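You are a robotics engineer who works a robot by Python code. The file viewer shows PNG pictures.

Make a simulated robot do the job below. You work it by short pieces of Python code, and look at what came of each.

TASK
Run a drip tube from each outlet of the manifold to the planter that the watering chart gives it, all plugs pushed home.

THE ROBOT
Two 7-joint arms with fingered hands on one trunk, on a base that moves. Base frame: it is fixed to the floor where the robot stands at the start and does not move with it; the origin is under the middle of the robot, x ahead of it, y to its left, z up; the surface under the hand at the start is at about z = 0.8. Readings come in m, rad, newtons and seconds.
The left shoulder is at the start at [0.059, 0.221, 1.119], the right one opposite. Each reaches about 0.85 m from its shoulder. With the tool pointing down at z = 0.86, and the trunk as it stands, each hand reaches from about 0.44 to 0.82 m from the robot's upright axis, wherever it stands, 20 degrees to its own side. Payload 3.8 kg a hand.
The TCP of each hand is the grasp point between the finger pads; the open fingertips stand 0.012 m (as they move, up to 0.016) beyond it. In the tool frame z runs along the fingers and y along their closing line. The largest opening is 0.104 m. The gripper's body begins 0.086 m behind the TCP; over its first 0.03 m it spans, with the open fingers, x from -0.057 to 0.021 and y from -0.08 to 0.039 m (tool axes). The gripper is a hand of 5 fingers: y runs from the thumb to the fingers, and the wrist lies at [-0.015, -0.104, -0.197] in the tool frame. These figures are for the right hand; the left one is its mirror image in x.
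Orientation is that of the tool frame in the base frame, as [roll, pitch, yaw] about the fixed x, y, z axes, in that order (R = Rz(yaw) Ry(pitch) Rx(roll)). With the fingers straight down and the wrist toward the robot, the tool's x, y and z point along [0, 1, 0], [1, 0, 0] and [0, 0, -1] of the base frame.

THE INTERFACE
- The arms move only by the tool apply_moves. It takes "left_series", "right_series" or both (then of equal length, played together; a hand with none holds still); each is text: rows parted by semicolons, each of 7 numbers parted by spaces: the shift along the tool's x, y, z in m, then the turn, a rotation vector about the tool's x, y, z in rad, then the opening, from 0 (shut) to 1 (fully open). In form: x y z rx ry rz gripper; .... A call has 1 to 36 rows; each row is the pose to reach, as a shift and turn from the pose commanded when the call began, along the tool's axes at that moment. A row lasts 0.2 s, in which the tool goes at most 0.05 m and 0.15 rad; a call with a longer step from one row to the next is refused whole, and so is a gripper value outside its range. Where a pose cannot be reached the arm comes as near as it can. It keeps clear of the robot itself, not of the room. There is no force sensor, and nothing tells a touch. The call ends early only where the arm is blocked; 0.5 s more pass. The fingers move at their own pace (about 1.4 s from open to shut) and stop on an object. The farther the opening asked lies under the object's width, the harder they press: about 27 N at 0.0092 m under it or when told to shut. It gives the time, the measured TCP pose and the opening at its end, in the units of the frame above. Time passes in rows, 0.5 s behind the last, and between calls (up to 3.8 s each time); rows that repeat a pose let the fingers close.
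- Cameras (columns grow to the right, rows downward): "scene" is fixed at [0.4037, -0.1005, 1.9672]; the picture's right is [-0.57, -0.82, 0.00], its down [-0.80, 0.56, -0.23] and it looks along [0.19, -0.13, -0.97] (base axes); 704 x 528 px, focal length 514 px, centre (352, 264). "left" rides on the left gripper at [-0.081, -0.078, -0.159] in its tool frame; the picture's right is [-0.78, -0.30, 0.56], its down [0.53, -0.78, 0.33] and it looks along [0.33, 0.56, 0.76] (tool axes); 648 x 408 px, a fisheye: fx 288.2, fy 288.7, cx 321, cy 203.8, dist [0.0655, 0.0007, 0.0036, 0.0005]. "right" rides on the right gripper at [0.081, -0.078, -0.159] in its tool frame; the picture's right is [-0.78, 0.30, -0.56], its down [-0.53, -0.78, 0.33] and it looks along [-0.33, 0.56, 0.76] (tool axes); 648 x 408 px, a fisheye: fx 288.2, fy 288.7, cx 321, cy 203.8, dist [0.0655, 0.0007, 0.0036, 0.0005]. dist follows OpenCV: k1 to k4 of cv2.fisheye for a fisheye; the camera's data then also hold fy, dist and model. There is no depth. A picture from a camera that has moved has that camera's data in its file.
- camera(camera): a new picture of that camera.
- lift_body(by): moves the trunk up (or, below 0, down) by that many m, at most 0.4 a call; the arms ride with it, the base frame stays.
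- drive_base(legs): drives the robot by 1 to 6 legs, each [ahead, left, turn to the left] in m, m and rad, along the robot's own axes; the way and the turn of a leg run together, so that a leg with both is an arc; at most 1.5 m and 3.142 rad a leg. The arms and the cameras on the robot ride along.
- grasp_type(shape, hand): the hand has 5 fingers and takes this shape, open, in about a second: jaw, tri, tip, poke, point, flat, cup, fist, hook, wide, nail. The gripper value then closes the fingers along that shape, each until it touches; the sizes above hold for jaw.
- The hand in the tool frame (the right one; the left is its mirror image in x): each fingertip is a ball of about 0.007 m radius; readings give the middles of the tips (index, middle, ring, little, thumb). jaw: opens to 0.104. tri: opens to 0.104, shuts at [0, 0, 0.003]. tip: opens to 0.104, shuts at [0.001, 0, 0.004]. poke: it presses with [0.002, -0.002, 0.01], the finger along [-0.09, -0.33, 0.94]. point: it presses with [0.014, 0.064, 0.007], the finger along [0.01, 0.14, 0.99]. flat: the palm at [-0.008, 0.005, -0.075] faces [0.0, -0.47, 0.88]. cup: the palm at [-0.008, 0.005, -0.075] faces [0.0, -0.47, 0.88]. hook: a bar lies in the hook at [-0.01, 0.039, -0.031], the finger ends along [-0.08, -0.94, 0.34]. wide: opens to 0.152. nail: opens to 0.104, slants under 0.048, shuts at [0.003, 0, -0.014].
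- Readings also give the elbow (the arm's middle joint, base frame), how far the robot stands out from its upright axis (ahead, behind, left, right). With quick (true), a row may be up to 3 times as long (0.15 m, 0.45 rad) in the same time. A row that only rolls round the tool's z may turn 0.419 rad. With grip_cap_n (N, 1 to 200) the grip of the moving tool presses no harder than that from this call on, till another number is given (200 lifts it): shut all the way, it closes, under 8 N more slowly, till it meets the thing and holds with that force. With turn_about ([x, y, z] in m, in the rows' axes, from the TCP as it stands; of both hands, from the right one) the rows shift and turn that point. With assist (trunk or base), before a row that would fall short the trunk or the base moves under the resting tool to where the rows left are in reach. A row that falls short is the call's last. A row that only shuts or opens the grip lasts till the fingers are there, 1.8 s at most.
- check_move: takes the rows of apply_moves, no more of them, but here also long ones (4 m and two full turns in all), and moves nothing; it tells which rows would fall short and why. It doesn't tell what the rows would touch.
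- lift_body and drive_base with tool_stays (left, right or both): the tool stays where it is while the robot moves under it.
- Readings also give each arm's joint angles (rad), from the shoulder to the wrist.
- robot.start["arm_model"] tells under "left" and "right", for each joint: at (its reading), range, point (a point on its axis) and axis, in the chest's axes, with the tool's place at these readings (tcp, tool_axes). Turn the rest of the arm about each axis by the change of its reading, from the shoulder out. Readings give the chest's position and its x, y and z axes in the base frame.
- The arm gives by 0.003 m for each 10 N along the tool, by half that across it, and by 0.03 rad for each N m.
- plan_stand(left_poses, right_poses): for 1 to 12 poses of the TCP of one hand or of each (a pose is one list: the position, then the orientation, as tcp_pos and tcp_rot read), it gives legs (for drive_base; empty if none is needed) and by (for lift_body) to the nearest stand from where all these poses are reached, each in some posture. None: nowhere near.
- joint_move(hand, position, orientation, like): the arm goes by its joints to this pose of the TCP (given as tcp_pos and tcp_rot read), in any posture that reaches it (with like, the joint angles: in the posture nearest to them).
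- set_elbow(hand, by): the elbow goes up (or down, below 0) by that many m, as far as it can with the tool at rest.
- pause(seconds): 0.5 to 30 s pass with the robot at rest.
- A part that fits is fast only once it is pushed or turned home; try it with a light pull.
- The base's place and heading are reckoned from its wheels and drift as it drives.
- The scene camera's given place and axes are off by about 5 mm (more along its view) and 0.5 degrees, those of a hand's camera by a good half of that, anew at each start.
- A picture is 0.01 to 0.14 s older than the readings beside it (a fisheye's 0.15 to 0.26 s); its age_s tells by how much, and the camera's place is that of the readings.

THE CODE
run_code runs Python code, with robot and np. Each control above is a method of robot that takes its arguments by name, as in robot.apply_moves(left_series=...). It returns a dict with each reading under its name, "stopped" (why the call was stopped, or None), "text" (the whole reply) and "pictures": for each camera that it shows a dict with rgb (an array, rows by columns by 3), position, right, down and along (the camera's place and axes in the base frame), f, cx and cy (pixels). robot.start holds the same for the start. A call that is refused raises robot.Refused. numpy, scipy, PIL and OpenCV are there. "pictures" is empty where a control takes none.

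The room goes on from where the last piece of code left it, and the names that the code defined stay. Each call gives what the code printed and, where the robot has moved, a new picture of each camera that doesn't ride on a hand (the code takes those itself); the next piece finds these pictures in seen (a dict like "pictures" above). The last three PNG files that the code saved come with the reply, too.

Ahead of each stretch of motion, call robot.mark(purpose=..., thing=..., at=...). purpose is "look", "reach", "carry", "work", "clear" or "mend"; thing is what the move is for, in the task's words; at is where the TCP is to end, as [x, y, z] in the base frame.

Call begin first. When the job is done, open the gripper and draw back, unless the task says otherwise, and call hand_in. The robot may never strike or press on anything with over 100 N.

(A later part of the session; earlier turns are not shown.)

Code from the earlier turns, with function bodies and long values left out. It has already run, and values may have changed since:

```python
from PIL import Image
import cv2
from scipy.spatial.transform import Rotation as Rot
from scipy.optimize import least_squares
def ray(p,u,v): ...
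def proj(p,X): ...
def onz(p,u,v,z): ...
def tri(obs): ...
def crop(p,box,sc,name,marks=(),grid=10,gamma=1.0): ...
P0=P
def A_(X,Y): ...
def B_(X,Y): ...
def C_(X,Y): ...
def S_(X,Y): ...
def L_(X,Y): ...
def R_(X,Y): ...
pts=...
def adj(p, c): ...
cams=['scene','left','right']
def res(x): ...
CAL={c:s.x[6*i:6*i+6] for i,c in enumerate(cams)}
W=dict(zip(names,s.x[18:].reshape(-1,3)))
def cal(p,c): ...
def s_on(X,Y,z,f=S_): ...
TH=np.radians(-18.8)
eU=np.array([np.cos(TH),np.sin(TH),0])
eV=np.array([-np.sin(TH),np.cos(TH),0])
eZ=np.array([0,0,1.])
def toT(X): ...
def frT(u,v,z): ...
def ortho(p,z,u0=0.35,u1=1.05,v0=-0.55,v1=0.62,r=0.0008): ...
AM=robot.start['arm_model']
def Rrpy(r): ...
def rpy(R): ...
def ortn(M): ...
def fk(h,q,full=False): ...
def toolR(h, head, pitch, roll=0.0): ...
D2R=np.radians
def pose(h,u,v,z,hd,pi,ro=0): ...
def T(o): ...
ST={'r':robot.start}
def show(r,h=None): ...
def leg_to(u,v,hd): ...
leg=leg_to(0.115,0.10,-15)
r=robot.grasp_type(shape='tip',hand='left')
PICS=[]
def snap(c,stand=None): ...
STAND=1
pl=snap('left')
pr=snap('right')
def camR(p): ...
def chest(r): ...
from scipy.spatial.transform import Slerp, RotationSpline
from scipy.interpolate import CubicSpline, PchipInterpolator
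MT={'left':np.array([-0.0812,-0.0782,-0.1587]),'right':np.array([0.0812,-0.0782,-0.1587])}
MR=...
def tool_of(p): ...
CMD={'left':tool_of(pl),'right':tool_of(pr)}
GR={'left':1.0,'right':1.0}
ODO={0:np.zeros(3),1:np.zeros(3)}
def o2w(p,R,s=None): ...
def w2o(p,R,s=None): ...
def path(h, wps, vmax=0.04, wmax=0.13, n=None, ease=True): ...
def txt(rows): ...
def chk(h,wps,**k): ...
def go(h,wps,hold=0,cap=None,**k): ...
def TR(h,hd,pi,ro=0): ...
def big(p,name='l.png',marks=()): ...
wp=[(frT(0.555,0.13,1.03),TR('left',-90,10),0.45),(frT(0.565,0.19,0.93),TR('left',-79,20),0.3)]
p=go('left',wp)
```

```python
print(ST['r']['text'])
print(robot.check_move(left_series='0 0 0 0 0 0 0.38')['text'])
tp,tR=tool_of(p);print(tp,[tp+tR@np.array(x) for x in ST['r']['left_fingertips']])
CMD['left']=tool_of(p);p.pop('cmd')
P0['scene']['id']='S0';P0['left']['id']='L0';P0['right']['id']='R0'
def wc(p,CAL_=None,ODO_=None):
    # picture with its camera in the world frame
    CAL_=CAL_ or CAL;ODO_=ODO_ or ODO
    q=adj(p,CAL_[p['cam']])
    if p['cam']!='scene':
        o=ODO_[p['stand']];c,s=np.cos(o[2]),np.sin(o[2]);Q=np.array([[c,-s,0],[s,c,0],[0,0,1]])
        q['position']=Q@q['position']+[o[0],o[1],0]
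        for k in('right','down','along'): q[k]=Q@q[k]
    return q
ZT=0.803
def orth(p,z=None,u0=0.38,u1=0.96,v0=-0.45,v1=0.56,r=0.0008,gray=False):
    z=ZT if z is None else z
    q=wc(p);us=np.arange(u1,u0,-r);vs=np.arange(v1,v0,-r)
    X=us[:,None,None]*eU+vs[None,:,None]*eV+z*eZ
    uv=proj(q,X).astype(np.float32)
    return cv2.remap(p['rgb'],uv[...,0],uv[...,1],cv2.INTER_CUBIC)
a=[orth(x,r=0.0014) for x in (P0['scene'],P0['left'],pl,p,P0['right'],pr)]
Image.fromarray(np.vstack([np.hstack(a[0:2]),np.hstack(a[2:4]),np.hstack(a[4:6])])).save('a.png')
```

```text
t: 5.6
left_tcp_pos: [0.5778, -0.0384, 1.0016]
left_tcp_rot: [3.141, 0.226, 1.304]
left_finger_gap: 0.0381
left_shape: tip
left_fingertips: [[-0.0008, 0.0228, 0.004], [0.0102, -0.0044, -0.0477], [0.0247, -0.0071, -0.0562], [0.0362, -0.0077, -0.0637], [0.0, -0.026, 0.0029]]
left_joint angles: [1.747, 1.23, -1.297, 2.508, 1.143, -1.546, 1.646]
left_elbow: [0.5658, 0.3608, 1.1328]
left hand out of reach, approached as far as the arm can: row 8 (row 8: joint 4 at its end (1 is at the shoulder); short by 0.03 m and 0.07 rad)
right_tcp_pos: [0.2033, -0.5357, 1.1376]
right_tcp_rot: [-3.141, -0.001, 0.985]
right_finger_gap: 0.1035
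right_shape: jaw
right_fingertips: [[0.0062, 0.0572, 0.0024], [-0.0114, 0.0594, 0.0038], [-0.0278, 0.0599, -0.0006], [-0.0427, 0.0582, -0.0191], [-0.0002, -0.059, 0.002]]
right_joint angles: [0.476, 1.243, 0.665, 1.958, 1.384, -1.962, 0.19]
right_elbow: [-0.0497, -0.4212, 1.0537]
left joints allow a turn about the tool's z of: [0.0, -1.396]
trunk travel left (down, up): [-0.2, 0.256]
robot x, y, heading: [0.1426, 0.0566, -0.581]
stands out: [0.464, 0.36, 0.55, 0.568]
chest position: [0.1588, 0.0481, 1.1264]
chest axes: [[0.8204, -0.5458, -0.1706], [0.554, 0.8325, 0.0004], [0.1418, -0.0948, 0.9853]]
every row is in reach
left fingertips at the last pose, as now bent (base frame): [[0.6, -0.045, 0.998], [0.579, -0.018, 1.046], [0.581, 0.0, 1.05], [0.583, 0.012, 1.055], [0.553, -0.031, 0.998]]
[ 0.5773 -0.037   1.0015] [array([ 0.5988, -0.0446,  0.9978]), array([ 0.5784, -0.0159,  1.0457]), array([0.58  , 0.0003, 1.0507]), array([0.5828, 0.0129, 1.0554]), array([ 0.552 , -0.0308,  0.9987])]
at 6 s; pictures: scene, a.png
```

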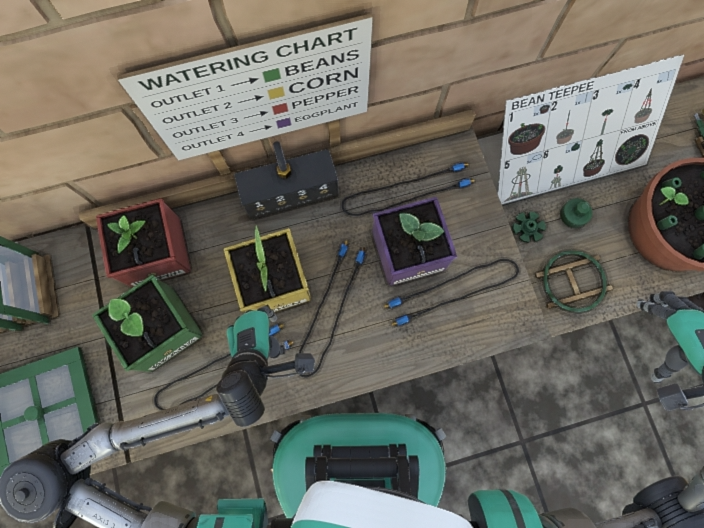

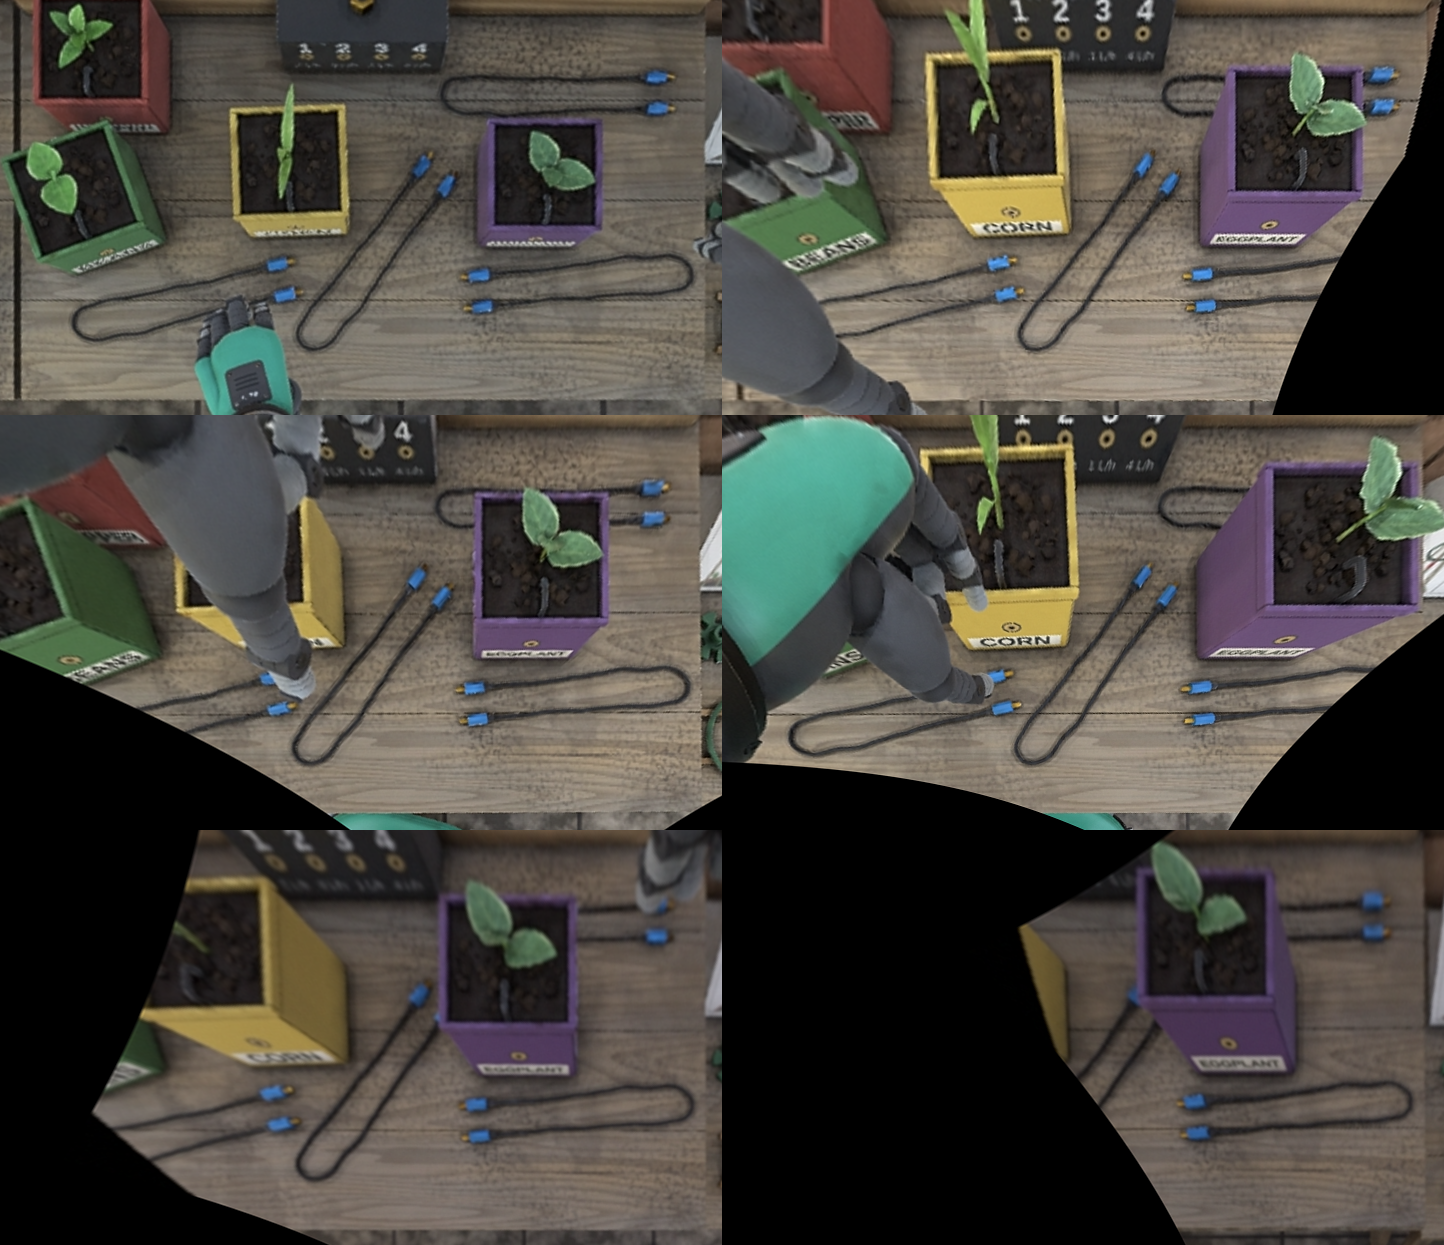

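```python
from scipy import ndimage as ndi
def dirs(p,uv):
    uv=np.asarray(uv,float).reshape(-1,2)
    if p.get('model')=='fisheye':
        x=(uv[:,0]-p['cx'])/p['f'];y=(uv[:,1]-p['cy'])/p['fy'];rd=np.hypot(x,y);th=rd.copy();k=p['dist']
        for i in range(8):
            t2=th*th;th-=(th*(1+k[0]*t2+k[1]*t2**2+k[2]*t2**3+k[3]*t2**4)-rd)/(1+3*k[0]*t2+5*k[1]*t2**2+7*k[2]*t2**3+9*k[3]*t2**4)
        s=np.sin(th)/np.maximum(rd,1e-9);return np.stack([x*s,y*s,np.cos(th)],1)
    d=np.stack([(uv[:,0]-p['cx'])/p['f'],(uv[:,1]-p['cy'])/p['f'],np.ones(len(uv))],1);return d/np.linalg.norm(d,axis=1)[:,None]
U0,U1,V0,V1,RES=0.405,0.935,-0.42,0.53,0.001
def prep(p):
    q=wc(p);us=np.arange(U1,U0,-RES);vs=np.arange(V1,V0,-RES)
    X=us[:,None,None]*eU+vs[None,:,None]*eV+ZT*eZ
    uv=proj(q,X).astype(np.float32);H,Wd=p['rgb'].shape[:2]
    a=cv2.GaussianBlur(p['rgb'].astype(np.float32),(0,0),0.5)
    im=cv2.remap(a,uv[...,0],uv[...,1],cv2.INTER_CUBIC)
    ok=(uv[...,0]>3)&(uv[...,0]<Wd-4)&(uv[...,1]>3)&(uv[...,1]<H-4)
    if p['cam']!='scene': ok&=np.hypot(uv[...,0]-321,uv[...,1]-204)<335
    b=cv2.GaussianBlur(im,(0,0),1.2)+1;r_,g_,b_=b[...,0],b[...,1],b[...,2]
    lum=b.mean(2)
    wood=(r_/b_>1.06)&(r_/b_<1.62)&(g_/r_>0.8)&(g_/r_<1.02)&(g_/b_>1.01)&ok
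    med=np.median(lum[wood]) if wood.any() else 1
    wood&=(lum>0.55*med)&(lum<1.6*med)
    d=X-q['position'];cosi=-d[...,2]/np.linalg.norm(d,axis=2);wood&=cosi>0.45
    wood=ndi.binary_erosion(ndi.binary_closing(wood,iterations=1),iterations=4)
    g=np.log(im.mean(2).clip(1)+5).astype(np.float32);m=wood.astype(np.float32)
    G=lambda s:cv2.GaussianBlur(g*m,(0,0),s)/np.maximum(cv2.GaussianBlur(m,(0,0),s),1e-3)
    return dict(h=(G(1.0)-G(4.5))*m,m=m,q=q,p=p)
def match(a,b,S=8,HW=20,step=24,thr=0.6):
    out=[];H,Wd=a['h'].shape
    for y in range(HW+S,H-HW-S,step):
        for x in range(HW+S,Wd-HW-S,step):
            ma=a['m'][y-HW:y+HW+1,x-HW:x+HW+1];mb=b['m'][y-HW-S:y+HW+S+1,x-HW-S:x+HW+S+1]
            if (ma*mb[S:-S,S:-S]).mean()<0.45: continue
            ta=a['h'][y-HW:y+HW+1,x-HW:x+HW+1];tb=b['h'][y-HW-S:y+HW+S+1,x-HW-S:x+HW+S+1]
            cc=lambda I,T_:cv2.matchTemplate(np.ascontiguousarray(I),np.ascontiguousarray(T_),cv2.TM_CCORR)
            n=cc(tb,ta)/np.sqrt(np.maximum(cc(tb*tb,ma)*cc(mb,ta*ta),1e-12))
            j,i=np.unravel_index(n.argmax(),n.shape)
            if n[j,i]<thr or j in(0,2*S) or i in(0,2*S): continue
            w=n[j-1:j+2,i-1:i+2].astype(float)
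            g=np.array([(w[1,2]-w[1,0])/2,(w[2,1]-w[0,1])/2]);hxy=(w[2,2]-w[2,0]-w[0,2]+w[0,0])/4
            Hs=-np.array([[w[1,2]-2*w[1,1]+w[1,0],hxy],[hxy,w[2,1]-2*w[1,1]+w[0,1]]])
            ev,V=np.linalg.eigh(Hs)
            if ev[0]<=0.002: continue
            d=np.linalg.solve(Hs,g)
            if np.abs(d).max()>1.2: continue
            sx,sy=i-S+d[0],j-S+d[1]
            sig=np.sqrt(0.25**2+(1.02-n[j,i])*0.03/ev)   # mm
            Lw=(V/sig).T   # in (x,y) of the ortho picture
            Xa=frT(U1-y*RES,V1-x*RES,ZT);Xb=frT(U1-(y+sy)*RES,V1-(x+sx)*RES,ZT)
            out.append((proj(a['q'],Xa),proj(b['q'],Xb),Lw@np.array([-eV[:2],-eU[:2]])*1000,(sx,sy,n[j,i])))
    if len(out)<4: return None
    return dict(a=a['p'],b=b['p'],da=dirs(a['p'],[o[0] for o in out]),db=dirs(b['p'],[o[1] for o in out]),L=np.array([o[2] for o in out]),s=np.array([o[3] for o in out]))
def plane(q,d,z):
    w=d@np.stack([q['right'],q['down'],q['along']]);return q['position']+w*((z-q['position'][2])/w[:,2])[:,None]
OBS={}  # name -> list of (pic,u,v,sigma)
for k in ['s1','s2','s3','s4','corn','egg','beans']: OBS[k]=[(P0[c],u,v,0.4) for c,u,v in pts[k]]
LM={k:W[k].copy() for k in OBS}
MATCH={};DP={}
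def wcp(p,C,O,dp):
    q=wc(p,C,O)
    return adj(q,dp[p['id']]) if p['id'] in dp else q
def BA(verbose=True):
    global CAL,ZT
    ms=[m for m in MATCH.values() if m];ln=list(OBS);st=[s for s in ODO if s>0]
    pics={}
    for m in ms: pics[m['a']['id']]=m['a'];pics[m['b']['id']]=m['b']
    for k in ln:
        for o in OBS[k]: pics[o[0]['id']]=o[0]
    hp=[i for i in pics if pics[i]['cam']!='scene']
    def unpack(x):
        C={c:x[6*i:6*i+6] for i,c in enumerate(cams)};z=x[18];n=19
        O={0:np.zeros(3)}
        for s in st: O[s]=x[n:n+3];n+=3
        Lm=dict(zip(ln,x[n:n+3*len(ln)].reshape(-1,3)));n+=3*len(ln)
        dp=dict(zip(hp,x[n:].reshape(-1,6)))
        return C,z,O,Lm,dp
    sdp=np.r_[[0.0002]*3,[0.0005]*3]
    def res(x,parts=False):
        C,z,O,Lm,dp=unpack(x);Q={i:wcp(p,C,O,dp) for i,p in pics.items()};r=[]
        for m in ms:
            e=(plane(Q[m['a']['id']],m['da'],z)-plane(Q[m['b']['id']],m['db'],z))[:,:2]
            e=np.einsum('nij,nj->ni',m['L'],e);nn=np.linalg.norm(e,axis=1)[:,None]+1e-9
            r.append((0.5*e*np.sqrt(2.25*np.log1p(nn**2/2.25))/nn).ravel())
        r2=[(proj(Q[p['id']],Lm[k])-[u,v])/s for k in ln for p,u,v,s in OBS[k]]
        if parts: return r,r2
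        r3=[x[0:3]/np.array([.005,.005,.008]),x[3:6]/.009,x[6:9]/.003,x[9:12]/.006,x[12:15]/.003,x[15:18]/.006]+[O[s]/0.03 for s in st]+[dp[i]/sdp for i in hp]
        for grp in (['s1','s2','s3','s4'],[k for k in ln if k[:3] in('cor','egg','bea','pep')]):
            zz=np.array([Lm[k][2] for k in grp]);r3.append((zz-zz.mean())/0.0001)
        return np.concatenate(r+r2+r3)
    x0=np.concatenate([CAL[c] for c in cams]+[[ZT]]+[ODO[s] for s in st]+[LM[k] for k in ln]+[DP.get(i,np.zeros(6)) for i in hp])
    s=least_squares(res,x0,x_scale=0.001,max_nfev=15)
    C,z,O,Lm,dp=unpack(s.x);CAL=C;ZT=z;ODO.update(O);LM.update(Lm);DP.update(dp)
    cov=np.linalg.inv(s.jac.T@s.jac);sd=np.sqrt(np.diag(cov))
    if verbose:
        print('cost',round(s.cost,1),'n',len(s.fun),'ZT',round(ZT,5),'+-',round(sd[18]*1000,2))
        for i,c in enumerate(cams): print(c,np.round(CAL[c]*1000,2),'+-',np.round(sd[6*i:6*i+6]*1000,2))
        print('ODO',{s_:np.round(ODO[s_]*1000,2) for s_ in st})
        r,r2=res(s.x,True);n=0
        for k in ln:
            print(k,toT(LM[k]),[(o[0]['id'],round(float(np.linalg.norm(r2[n+j])*o[3]),2)) for j,o in enumerate(OBS[k])]);n+=len(OBS[k])
    return s
def rematch(pics,pairs=None,S=8):
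    Pp={p['id']:prep(p) for p in pics};ids=list(Pp)
    for i,j in pairs or [(a,b) for n,a in enumerate(ids) for b in ids[n+1:]]:
        m=match(Pp[i],Pp[j],S=S);MATCH[(i,j)]=m
        if m: print((i,j),len(m['s']),np.round(np.median(m['s'],0),2),end=' | ')
    print();return Pp
allp=[P0['scene'],P0['left'],P0['right'],pl,pr,p]
Pp=rematch(allp,S=12);BA()
Pp=rematch(allp,S=4);BA()
a=[(128+v['h']*900).clip(0,255).astype(np.uint8) for v in Pp.values()]
Image.fromarray(np.vstack([np.hstack(a[0:2]),np.hstack(a[2:4]),np.hstack(a[4:6])])).resize((1425,1192)).save('a.png')
```

```text
('S0', 'L0') 257 [0.06 0.74 0.88] | ('S0', 'R0') 248 [1.15 0.39 0.86] | ('S0', 0) 270 [-5.16 -2.3   0.91] | ('S0', 1) 163 [-2.62 -2.48  0.87] | ('S0', 3) 211 [-5.13 -2.79  0.89] | ('L0', 'R0') 218 [ 1.11 -0.4   0.84] | ('L0', 0) 234 [-5.26 -2.85  0.89] | ('L0', 1) 108 [-2.61 -2.47  0.83] | ('L0', 3) 223 [-5.11 -3.53  0.92] | ('R0', 0) 272 [-6.19 -2.73  0.88] | ('R0', 1) 180 [-3.76 -3.15  0.92] | ('R0', 3) 186 [-6.08 -3.19  0.84] | (0, 1) 173 [2.45 0.64 0.85] | (0, 3) 219 [ 0.21 -0.6   0.9 ] | (1, 3) 102 [-2.31 -1.08  0.84] | 
cost 448.1 n 6226 ZT 0.80538 +- 1.8
scene [-2.78 -0.36  5.72 -0.69  1.78 -1.06] +- [1.83 1.63 2.73 1.03 1.19 1.9 ]
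left [ 0.35  2.68 -5.34 -2.48 -0.04 -1.08] +- [1.46 0.96 1.99 1.   0.92 1.57]
right [-2.2  -0.46  3.78 -2.25 -2.65  2.19] +- [1.19 1.36 1.88 1.21 0.79 1.51]
ODO {1: array([-4.26, -1.8 , -4.78])}
s1 [0.8531 0.1263 0.8595] [('L0', 0.16), ('R0', 0.33), ('S0', 0.31)]
s2 [0.8534 0.0773 0.8595] [('L0', 0.18), ('R0', 0.18), ('S0', 0.05)]
s3 [0.8534 0.0273 0.8595] [('L0', 0.07), ('R0', 0.04), ('S0', 0.09)]
s4 [ 0.8531 -0.0219  0.8595] [('L0', 0.08), ('R0', 0.11), ('S0', 0.09)]
corn [0.6256 0.1398 0.8677] [('L0', 0.11), ('R0', 0.14), ('S0', 0.03)]
egg [ 0.6105 -0.1759  0.8677] [('L0', 0.09), ('R0', 0.14), ('S0', 0.31)]
beans [0.5926 0.3885 0.8677] [('L0', 0.32), ('S0', 0.31)]
('S0', 'L0') 254 [ 0.17 -0.08  0.9 ] | ('S0', 'R0') 271 [-0.39  0.08  0.87] | ('S0', 0) 299 [-0.02  0.21  0.92] | ('S0', 1) 171 [0.49 0.23 0.87] | ('S0', 3) 222 [-0.18 -0.15  0.89] | ('L0', 'R0') 221 [-0.66  0.13  0.86] | ('L0', 0) 254 [-0.05  0.34  0.88] | ('L0', 1) 112 [0.4  0.37 0.82] | ('L0', 3) 253 [-0.23 -0.03  0.92] | ('R0', 0) 296 [0.47 0.19 0.88] | ('R0', 1) 210 [0.81 0.16 0.92] | ('R0', 3) 206 [ 0.34 -0.16  0.84] | (0, 1) 194 [0.54 0.05 0.86] | (0, 3) 235 [-0.24 -0.37  0.9 ] | (1, 3) 110 [-0.9  -0.37  0.84] | 
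cost 409.6 n 6714 ZT 0.80528 +- 1.79
scene [-2.76  0.16  5.94 -0.45  1.98 -0.81] +- [1.79 1.56 2.72 0.93 1.12 1.88]
left [ 0.42  2.92 -5.29 -2.32  0.21 -0.82] +- [1.45 0.95 1.99 0.99 0.89 1.55]
right [-2.36 -0.17  3.75 -2.4  -2.72  2.41] +- [1.18 1.35 1.88 1.19 0.77 1.5 ]
ODO {1: array([-4.36, -2.02, -4.7 ])}
s1 [0.8528 0.1261 0.8594] [('L0', 0.16), ('R0', 0.33), ('S0', 0.32)]
s2 [0.8531 0.0771 0.8594] [('L0', 0.17), ('R0', 0.18), ('S0', 0.05)]
s3 [0.8531 0.0271 0.8594] [('L0', 0.06), ('R0', 0.04), ('S0', 0.09)]
s4 [ 0.8528 -0.0221  0.8594] [('L0', 0.08), ('R0', 0.11), ('S0', 0.09)]
corn [0.6253 0.1396 0.8676] [('L0', 0.12), ('R0', 0.14), ('S0', 0.04)]
egg [ 0.6102 -0.176   0.8676] [('L0', 0.1), ('R0', 0.14), ('S0', 0.31)]
beans [0.5925 0.3882 0.8676] [('L0', 0.33), ('S0', 0.31)]
at 6 s; pictures: a.png
```

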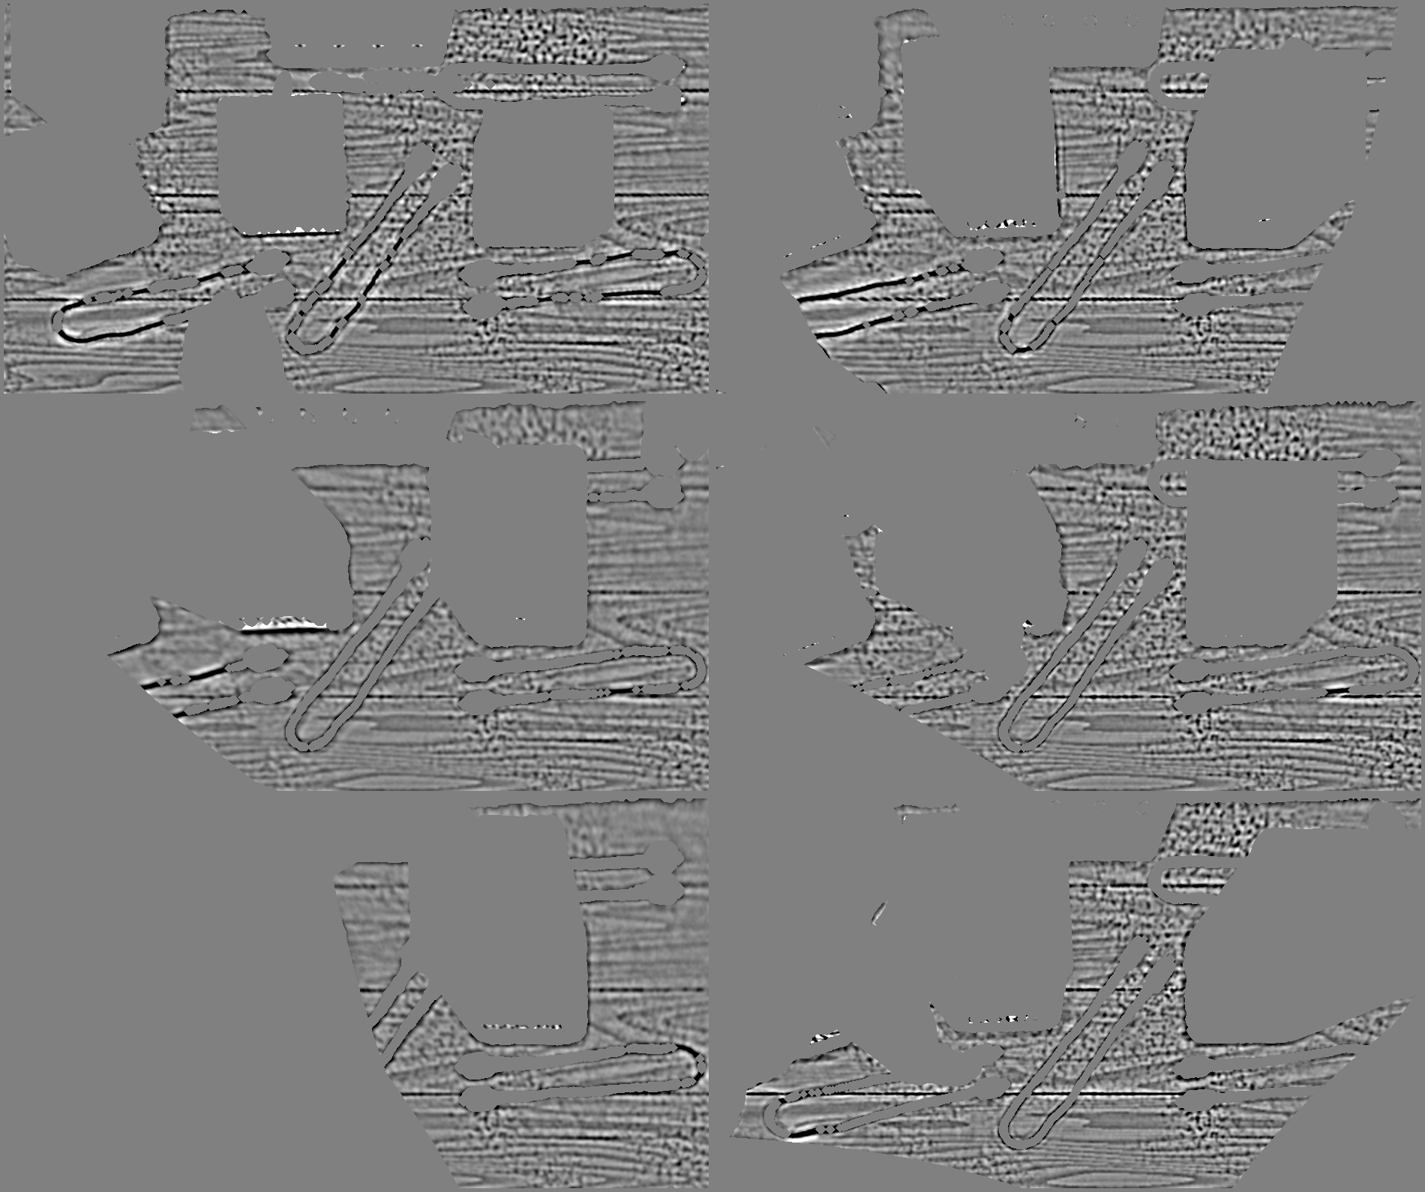

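```python
import inspect
def prep(p):
    q=wq(p);us=np.arange(U1,U0,-RES);vs=np.arange(V1,V0,-RES)
    X=us[:,None,None]*eU+vs[None,:,None]*eV+ZT*eZ
    uv=proj(q,X).astype(np.float32);H,Wd=p['rgb'].shape[:2]
    a=cv2.GaussianBlur(p['rgb'].astype(np.float32),(0,0),0.5)
    im=cv2.remap(a,uv[...,0],uv[...,1],cv2.INTER_CUBIC)
    ok=(uv[...,0]>3)&(uv[...,0]<Wd-4)&(uv[...,1]>3)&(uv[...,1]<H-4)
    if p['cam']!='scene': ok&=np.hypot(uv[...,0]-321,uv[...,1]-204)<335
    b=cv2.GaussianBlur(im,(0,0),1.2)+1;r_,g_,b_=b[...,0],b[...,1],b[...,2]
    lum=b.mean(2)
    wood=(r_/b_>1.06)&(r_/b_<1.62)&(g_/r_>0.8)&(g_/r_<1.02)&(g_/b_>1.01)&ok
    med=np.median(lum[wood]) if wood.any() else 1
    wood&=(lum>0.5*med)&(lum<1.45*med)
    l2=cv2.GaussianBlur(im.mean(2),(0,0),2.0);w=wood.astype(np.float32)
    loc=cv2.GaussianBlur(l2*w,(0,0),12)/np.maximum(cv2.GaussianBlur(w,(0,0),12),1e-3)
    wood&=~ndi.binary_dilation((l2<0.78*loc)|(l2>1.25*loc),iterations=2)
    d=X-q['position'];cosi=-d[...,2]/np.linalg.norm(d,axis=2);wood&=cosi>0.45
    wood=ndi.binary_erosion(ndi.binary_closing(wood,iterations=1),iterations=4)
    wood=ndi.binary_opening(wood,iterations=3)
    g=np.log(im.mean(2).clip(1)+5).astype(np.float32);m=wood.astype(np.float32)
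    G=lambda s:cv2.GaussianBlur(g*m,(0,0),s)/np.maximum(cv2.GaussianBlur(m,(0,0),s),1e-3)
    return dict(h=(G(1.0)-G(4.5))*m,m=m,q=q,p=p)
def wq(p): return wcp(p,CAL,ODO,DP)
SDP=np.r_[[0.0006]*3,[0.001]*3]
EXTRA=[]
def BA(verbose=True):
    global CAL,ZT
    ms=[m for m in MATCH.values() if m];ln=list(OBS);st=[s for s in ODO if s>0]
    pics={}
    for m in ms: pics[m['a']['id']]=m['a'];pics[m['b']['id']]=m['b']
    for k in ln:
        for o in OBS[k]: pics[o[0]['id']]=o[0]
    hp=[i for i in pics if pics[i]['cam']!='scene']
    def unpack(x):
        C={c:x[6*i:6*i+6] for i,c in enumerate(cams)};z=x[18];n=19
        O={0:np.zeros(3)}
        for s in st: O[s]=x[n:n+3];n+=3
        Lm=dict(zip(ln,x[n:n+3*len(ln)].reshape(-1,3)));n+=3*len(ln)
        dp=dict(zip(hp,x[n:].reshape(-1,6)))
        return C,z,O,Lm,dp
    h0={i:wq(p)['position'][2]-ZT for i,p in pics.items()}
    def res(x,parts=False):
        C,z,O,Lm,dp=unpack(x);Q={i:wcp(p,C,O,dp) for i,p in pics.items()};r=[]
        for m in ms:
            ia,ib=m['a']['id'],m['b']['id']
            sc=np.sqrt(h0[ia]*h0[ib]/((Q[ia]['position'][2]-z)*(Q[ib]['position'][2]-z)))
            e=(plane(Q[ia],m['da'],z)-plane(Q[ib],m['db'],z))[:,:2]*sc
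            e=np.einsum('nij,nj->ni',m['L'],e);nn=np.linalg.norm(e,axis=1)[:,None]+1e-9
            r.append((0.5*e*np.sqrt(np.log1p(nn**2))/nn).ravel())
        r2=[(proj(Q[p['id']],Lm[k])-[u,v])/s for k in ln for p,u,v,s in OBS[k]]
        if parts: return r,r2
        r3=[x[0:3]/np.array([.005,.005,.008]),x[3:6]/.009,x[6:9]/.003,x[9:12]/.006,x[12:15]/.003,x[15:18]/.006]+[O[s]/0.03 for s in st]+[dp[i]/SDP for i in hp]
        for grp in (['s1','s2','s3','s4'],[k for k in ln if k[:3] in('cor','egg','bea','pep')]):
            zz=np.array([Lm[k][2] for k in grp]);r3.append((zz-zz.mean())/0.0001)
        for f in EXTRA: r3.append(f(C,z,O,Lm,Q))
        return np.concatenate(r+r2+r3)
    x0=np.concatenate([CAL[c] for c in cams]+[[ZT]]+[ODO[s] for s in st]+[LM[k] for k in ln]+[DP.get(i,np.zeros(6)) for i in hp])
    s=least_squares(res,x0,x_scale=0.001,max_nfev=12)
    C,z,O,Lm,dp=unpack(s.x);CAL=C;ZT=z;ODO.update(O);LM.update(Lm);DP.update(dp)
    cov=np.linalg.inv(s.jac.T@s.jac);sd=np.sqrt(np.diag(cov))
    if verbose:
        print('cost',round(s.cost,1),'n',len(s.fun),'ZT',round(ZT,5),'+-',round(sd[18]*1000,2))
        for i,c in enumerate(cams): print(c,np.round(CAL[c]*1000,2),'+-',np.round(sd[6*i:6*i+6]*1000,2))
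        print('ODO',{s_:np.round(ODO[s_]*1000,2) for s_ in st})
        print('DP',{i:np.round(dp[i]*1000,1).tolist() for i in hp[-6:]})
        r,r2=res(s.x,True);n=0
        for k in ln:
            print(k,toT(LM[k]),[(o[0]['id'],round(float(np.linalg.norm(r2[n+j])*o[3]),2)) for j,o in enumerate(OBS[k])]);n+=len(OBS[k])
    return s
Pp=rematch(allp,S=4);BA()
Pp=rematch(allp,S=4)
crop(p,(270,210,430,340),8,'b.png',grid=10,gamma=0.8)
crop(p,(490,170,620,260),10,'c.png',grid=10,gamma=0.8)
```

```text
('S0', 'L0') 264 [ 0.09 -0.    0.9 ] | ('S0', 'R0') 271 [0.05 0.04 0.91] | ('S0', 0) 311 [0.03 0.01 0.94] | ('S0', 1) 177 [0.02 0.06 0.92] | ('S0', 3) 209 [ 0.03 -0.02  0.92] | ('L0', 'R0') 209 [-0.01 -0.02  0.88] | ('L0', 0) 236 [ 0.06 -0.01  0.91] | ('L0', 1) 94 [-0.02 -0.01  0.87] | ('L0', 3) 223 [ 0.01 -0.02  0.94] | ('R0', 0) 288 [-0.02 -0.    0.91] | ('R0', 1) 198 [-0.03 -0.01  0.95] | ('R0', 3) 187 [0.   0.02 0.88] | (0, 1) 185 [0.03 0.04 0.91] | (0, 3) 195 [-0.05 -0.01  0.95] | (1, 3) 94 [-0.04  0.    0.88] | 
cost 225.0 n 6380 ZT 0.80411 +- 2.38
scene [-4.12 -0.88  3.1   0.12  2.19 -0.76] +- [2.18 2.11 3.44 1.03 1.32 2.67]
left [-0.66  2.1  -4.84 -1.95  0.25 -1.08] +- [1.86 1.55 2.05 1.45 1.24 2.16]
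right [-1.18 -0.91  3.76 -2.53 -2.33  2.23] +- [1.73 1.67 1.98 1.69 1.17 2.14]
ODO {1: array([-4.08, -1.67, -4.82])}
DP {'L0': [0.3, 0.3, -0.1, 0.6, -0.5, 0.1], 'R0': [-0.2, -0.1, 0.5, -0.3, 0.5, -0.4], 0: [-0.5, -0.3, -0.3, -0.1, 0.6, 0.4], 1: [0.2, 0.1, -0.4, 0.3, -0.6, 0.5], 3: [0.1, 0.1, 0.1, -0.5, -0.0, -0.5]}
s1 [0.8557 0.1272 0.8586] [('L0', 0.18), ('R0', 0.34), ('S0', 0.32)]
s2 [0.856  0.078  0.8586] [('L0', 0.19), ('R0', 0.19), ('S0', 0.05)]
s3 [0.856  0.0278 0.8586] [('L0', 0.07), ('R0', 0.05), ('S0', 0.09)]
s4 [ 0.8557 -0.0215  0.8586] [('L0', 0.09), ('R0', 0.12), ('S0', 0.08)]
corn [0.6273 0.1408 0.8667] [('L0', 0.11), ('R0', 0.13), ('S0', 0.03)]
egg [ 0.6122 -0.1759  0.8667] [('L0', 0.11), ('R0', 0.14), ('S0', 0.32)]
beans [0.5944 0.3902 0.8667] [('L0', 0.33), ('S0', 0.31)]
('S0', 'L0') 268 [ 0.06 -0.01  0.9 ] | ('S0', 'R0') 275 [0.01 0.02 0.9 ] | ('S0', 0) 307 [-0.   -0.01  0.94] | ('S0', 1) 177 [-0.01  0.03  0.92] | ('S0', 3) 216 [ 0.02 -0.02  0.92] | ('L0', 'R0') 216 [-0.04 -0.03  0.88] | ('L0', 0) 236 [-0.    0.01  0.92] | ('L0', 1) 101 [-0.02 -0.04  0.87] | ('L0', 3) 231 [ 0.01 -0.    0.95] | ('R0', 0) 290 [-0.01  0.01  0.91] | ('R0', 1) 201 [-0.02 -0.02  0.95] | ('R0', 3) 186 [0.03 0.03 0.89] | (0, 1) 190 [0.02 0.01 0.91] | (0, 3) 199 [ 0.   -0.01  0.95] | (1, 3) 96 [-0.04  0.01  0.89] |
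at 6 s; pictures: b.png, c.png
```

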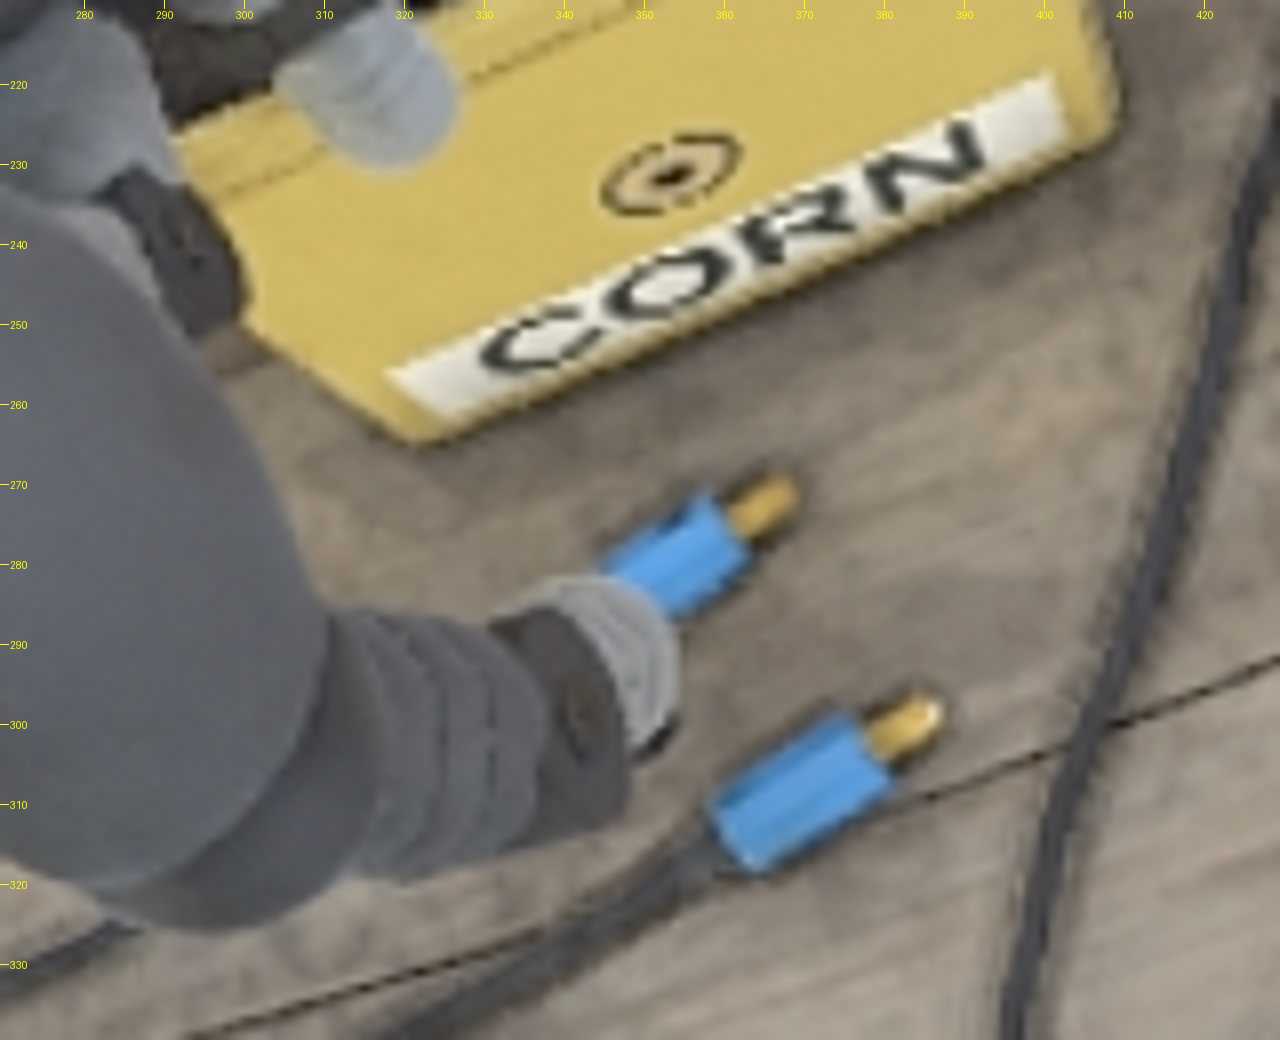

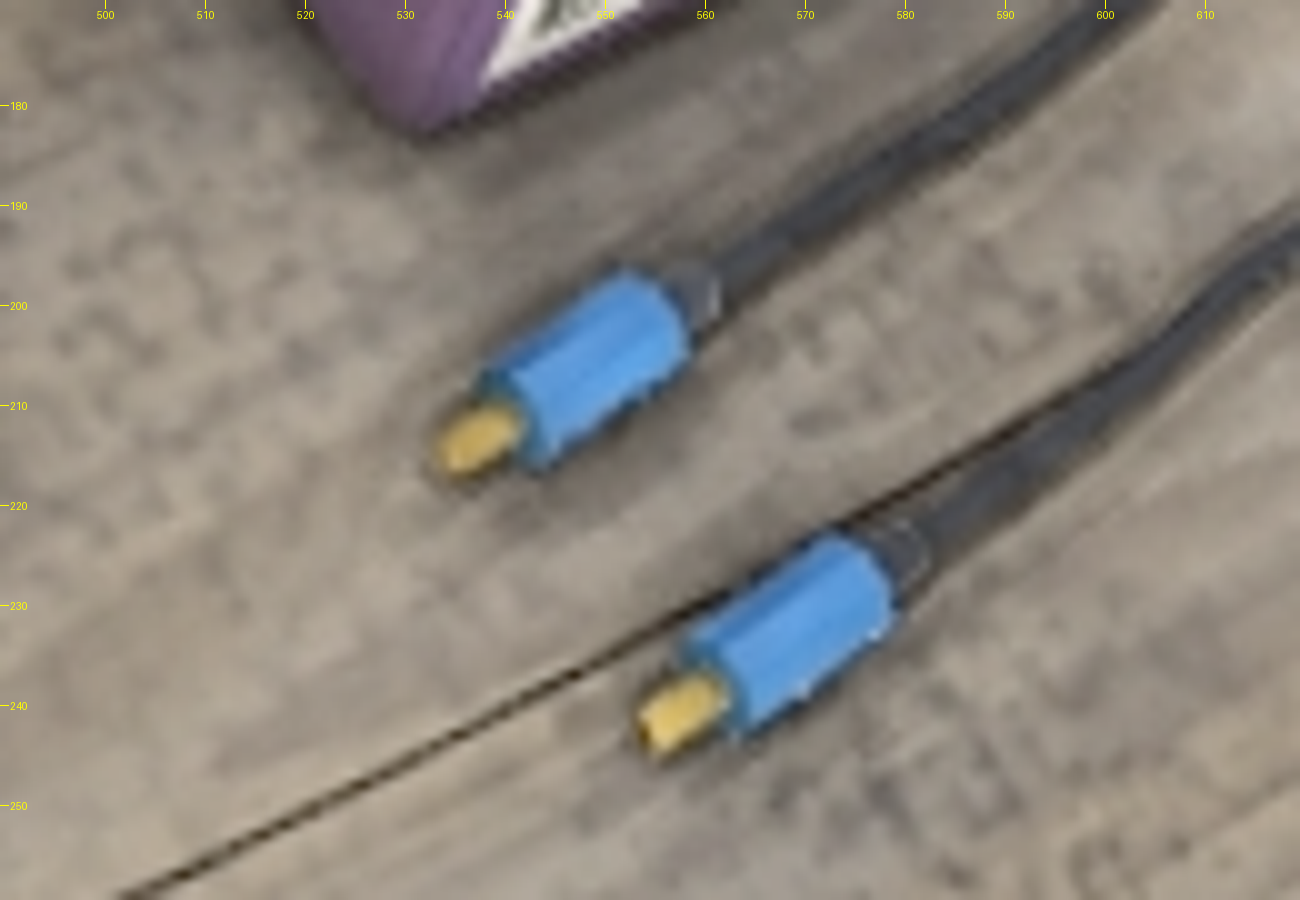

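```python
robot.mark(purpose='reach',thing='plug of the tube for the beans',at=[0.613,-0.028,0.812])
r=robot.lift_body(by=0.13,tool_stays='left');show(r,'left');print(r['chest axes'],r['trunk travel left (down, up)'])
print([l for l in r['text'].split('\n') if l.split(':')[0] not in r])
def shoulder(h,r=None):
    c,Rc=chest(r or ST['r']);return toT(o2w(c+Rc@np.array(AM[h]['point'][1]),Rc)[0])
print(shoulder('left'),toT(np.array(r['left_elbow'])))
p4=snap('left');p4['read']=r;print(tool_of(p4)[0],tool_of(p)[0],rpy(tool_of(p4)[1]),rpy(tool_of(p)[1]))
CMD['left']=tool_of(p4)
def ptool(p,x):
    # pixel of a point given in the tool frame
    tp,tR=tool_of(p);return proj(adj(p,CAL[p['cam']]),tp+tR@np.array(x))
tips=r['left_fingertips'];print(tips)
print([ptool(p4,t) for t in tips]);tp,tR=tool_of(p4);print([proj(p4,tp+tR@np.array(t)) for t in tips])
crop(p4,(240,170,400,340),7,'b.png',grid=10,gamma=0.8,marks=[ptool(p4,t) for t in tips])
```

```text
{'t': 8.2, 'stopped': None, 'left_tcp_pos': [0.5778, -0.0375, 0.9993], 'left_tcp_rot': [-3.138, 0.223, 1.304], 'left_finger_gap': 0.0364, 'left_joint angles': [1.457, 1.18, -1.651, 2.388, 0.693, -1.286, 1.756], 'left_elbow': [0.5403, 0.3699, 1.2318], 'chest position': [0.1276, 0.0672, 1.2562]}
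[[0.8317, -0.5534, -0.0454], [0.554, 0.8325, 0.0], [0.0378, -0.0252, 0.999]] [-0.33, 0.126]
[]
[0.1923 0.3046 1.2546] [0.3923 0.5243 1.2318]
[ 0.5774 -0.0373  0.9994] [ 0.5773 -0.037   1.0015] [-3.1402  0.2269  1.3026] [3.1414 0.2273 1.3054]
[[0.0002, 0.0262, 0.0037], [0.0088, -0.0039, -0.0472], [0.0247, -0.0067, -0.0554], [0.0363, -0.0087, -0.0624], [0.0, -0.026, 0.0029]]
[array([316.9241, 222.4761]), array([269.6508, 247.9129]), array([241.4264, 261.8395]), array([219.8603, 271.3286]), array([339.4885, 286.6647])]
[array([316.0075, 226.349 ]), array([267.0989, 253.5825]), array([238.1703, 267.8568]), array([216.1107, 277.5553]), array([339.0581, 292.4864])]
at 8 s; pictures: scene, b.png
```

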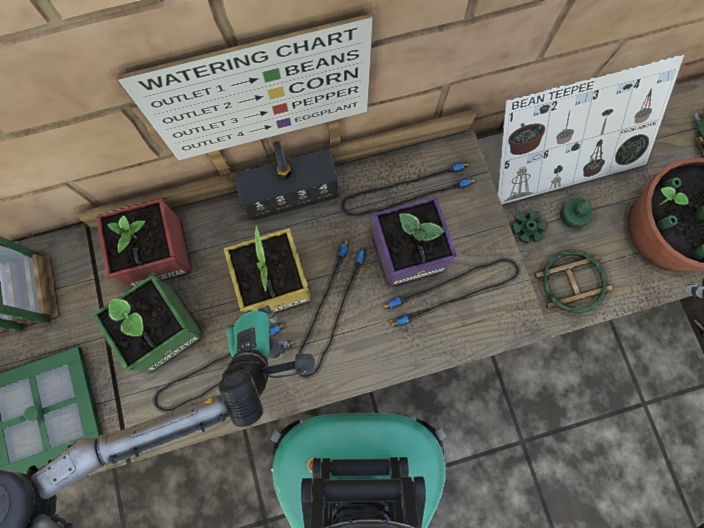

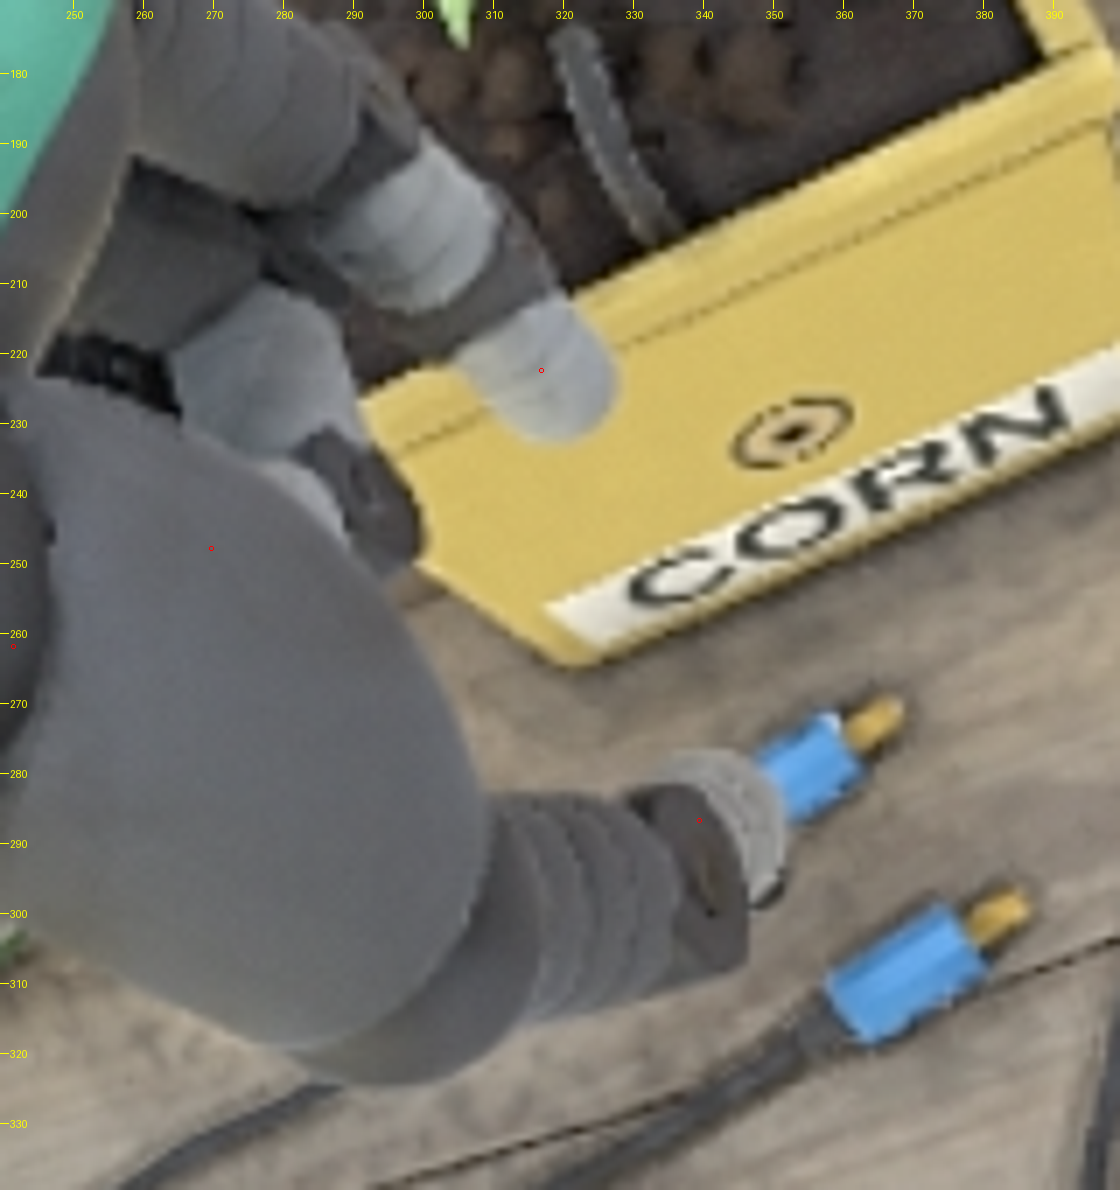

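```python
def register(p,refs=None,S=6,verbose=True,it=2):
    # pose of one picture from the grain of the bench, the rest held fixed
    refs=refs or REFS;DP.setdefault(p['id'],np.zeros(6))
    for k in range(it):
        b=prep(p);ms=[m for m in (match(a,b,S=S if k==0 else 3) for a in refs) if m]
        if not ms: print('no match');return None
        Xa=[plane(wq(m['a']),m['da'],ZT) for m in ms];q0=wc(p)
        def res(d):
            q=adj(q0,d);r=[]
            for m,X in zip(ms,Xa):
                e=np.einsum('nij,nj->ni',m['L'],(X-plane(q,m['db'],ZT))[:,:2]);nn=np.linalg.norm(e,axis=1)[:,None]+1e-9
                r.append((0.5*e*np.sqrt(np.log1p(nn**2))/nn).ravel())
            return np.concatenate(r+[d/SDP])
        s=least_squares(res,DP[p['id']],x_scale=0.001);DP[p['id']]=s.x
    sd=np.sqrt(np.diag(np.linalg.inv(s.jac.T@s.jac)))
    if verbose: print('reg',p['id'],'n',sum(len(m['s']) for m in ms),'dp',np.round(s.x*1000,2),'sd',np.round(sd*1000,2))
    return s.x
REFS=[prep(x) for x in (P0['scene'],pl,p)]
register(p4)
ang=np.linspace(0,2*np.pi,24,endpoint=False)
def cylhull(q,c0,c1,rad,a):
    e1=np.cross(a,eZ);e1/=np.linalg.norm(e1);e2=np.cross(a,e1)
    ring=rad*(np.cos(ang)[:,None]*e1+np.sin(ang)[:,None]*e2)
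    uv=proj(q,np.vstack([c0+ring,c1+ring]))
    idx=cv2.convexHull((uv-uv.mean(0)).astype(np.float32),returnPoints=False).ravel()
    return uv[idx]
def sdist(poly,P_):
    a=poly;b=np.roll(poly,-1,0);e=b-a;n=np.stack([e[:,1],-e[:,0]],1);n/=np.linalg.norm(n,axis=1)[:,None]+1e-12
    if ((poly.mean(0)-a)*n).sum(1).mean()>0:n=-n
    return ((P_[:,None,:]-a[None])*n[None]).sum(2).max(1)
DIM=dict(rb=0.0075,lb=0.025,rt=0.0032,lt=0.011)
def axis(hd,el): return np.array([np.cos(hd)*np.cos(el),np.sin(hd)*np.cos(el),np.sin(el)])
def plugmask(q,F,a,P_,D,bl=0.45):
    # F: middle of the body's front face
    sg=lambda d:1/(1+np.exp(np.clip(d/bl,-30,30)))
    mb=sg(sdist(cylhull(q,F-a*D['lb'],F,D['rb'],a),P_));mt=sg(sdist(cylhull(q,F,F+a*D['lt'],D['rt'],a),P_))
    w=1/(1+np.exp(-((q['position']-F)@a)/0.002))
    return mb*(1-w*mt),mt*(1-(1-w)*mb)
def chroma(rgb):
    a=rgb.astype(float);return a[...,2]-a[...,0]   # blue minus red
def blueobs(p,F,a,D=None,pad=4):
    D=D or DIM;q=wq(p);hl=np.vstack([cylhull(q,F-a*D['lb'],F,D['rb'],a),cylhull(q,F,F+a*D['lt'],D['rt'],a)])
    x0,y0=np.floor(hl.min(0)-pad).astype(int);x1,y1=np.ceil(hl.max(0)+pad).astype(int)
    A=p['rgb'][y0:y1+1,x0:x1+1].astype(float);yy,xx=np.mgrid[y0:y1+1,x0:x1+1]
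    c=(A[...,2]-A[...,0])/(A.sum(2)+60)
    hi=np.median(c[c>0.6*c.max()]);lo=np.median(c[c<0.3*c.max()])
    return np.stack([xx.ravel(),yy.ravel()],1).astype(float),((c-lo)/(hi-lo)).clip(0,1).ravel(),(x0,y0,x1,y1)
def fitlying(pics,F,hd,free=False,z=None):
    for it in range(2):
        ob=[(wq(p),)+blueobs(p,F,axis(hd,0))[:2]+(0.5 if p['cam']=='left' else 0.7,) for p in pics]
        def res(x):
            D=dict(DIM)
            if free: D['rb'],D['lb']=x[4],x[5]
            Fx=np.array([x[0],x[1],x[3] if z is None else z])
            return np.concatenate([plugmask(q,Fx,axis(x[2]*50,0),P_,D,bl)[0]-m for q,P_,m,bl in ob])
        s=least_squares(res,[F[0],F[1],hd/50,F[2]]+([DIM['rb'],DIM['lb']] if free else []),diff_step=None,x_scale=0.001,loss='soft_l1',f_scale=0.3)
        F=np.array([s.x[0],s.x[1],s.x[3] if z is None else z]);hd=s.x[2]*50
    return F,hd,s.x[4:]
HD0={'A1':-79,'A2':-80,'B1':-35,'B2':-35,'C1':97,'C2':95,'D1':-90,'D2':-90}
PLUG={}
S0=P0['scene'];L0=P0['left']
for k,ps_ in {'A1':[S0,L0],'A2':[S0,L0,pl,p,p4],'B1':[S0,L0,pl,p4],'B2':[S0,L0,pl,p4],'C1':[S0,L0,pl,p4],'C2':[S0,L0,pl,p4],'D1':[S0,pl,pr],'D2':[S0,pl,pr]}.items():
    hd=TH+D2R(HD0[k]);F=W[k]-0.003*eU+axis(hd,0)*0.012
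    F,hd,dm=fitlying(ps_,F,hd,True);PLUG[k]=(F,hd)
    print(k,toT(F),round(np.degrees(hd-TH),1),dm,'h',round(F[2]-ZT,4))
```

```text
reg 4 n 669 dp [ 0.71 -0.55 -1.52 -0.29 -2.65 -0.71] sd [0.12 0.1  0.08 0.21 0.29 0.15]
A1 [0.5892 0.1578 0.8124] -77.5 [0.008  0.0273] h 0.0083
A2 [0.547  0.1482 0.8115] -77.0 [0.0078 0.0261] h 0.0074
B1 [ 0.7311 -0.0355  0.8113] -36.0 [0.0078 0.0233] h 0.0071
B2 [ 0.7045 -0.0702  0.8125] -35.7 [0.0076 0.0238] h 0.0084
C1 [ 0.5702 -0.0953  0.8117] 96.0 [0.0077 0.0265] h 0.0075
C2 [ 0.5268 -0.0999  0.8113] 96.4 [0.0076 0.0263] h 0.0072
D1 [ 0.8459 -0.365   0.8119] -86.2 [0.0081 0.0244] h 0.0078
D2 [ 0.8028 -0.3656  0.8128] -86.5 [0.008  0.0246] h 0.0087
at 8 s; pictures: none, as the robot has not moved
```

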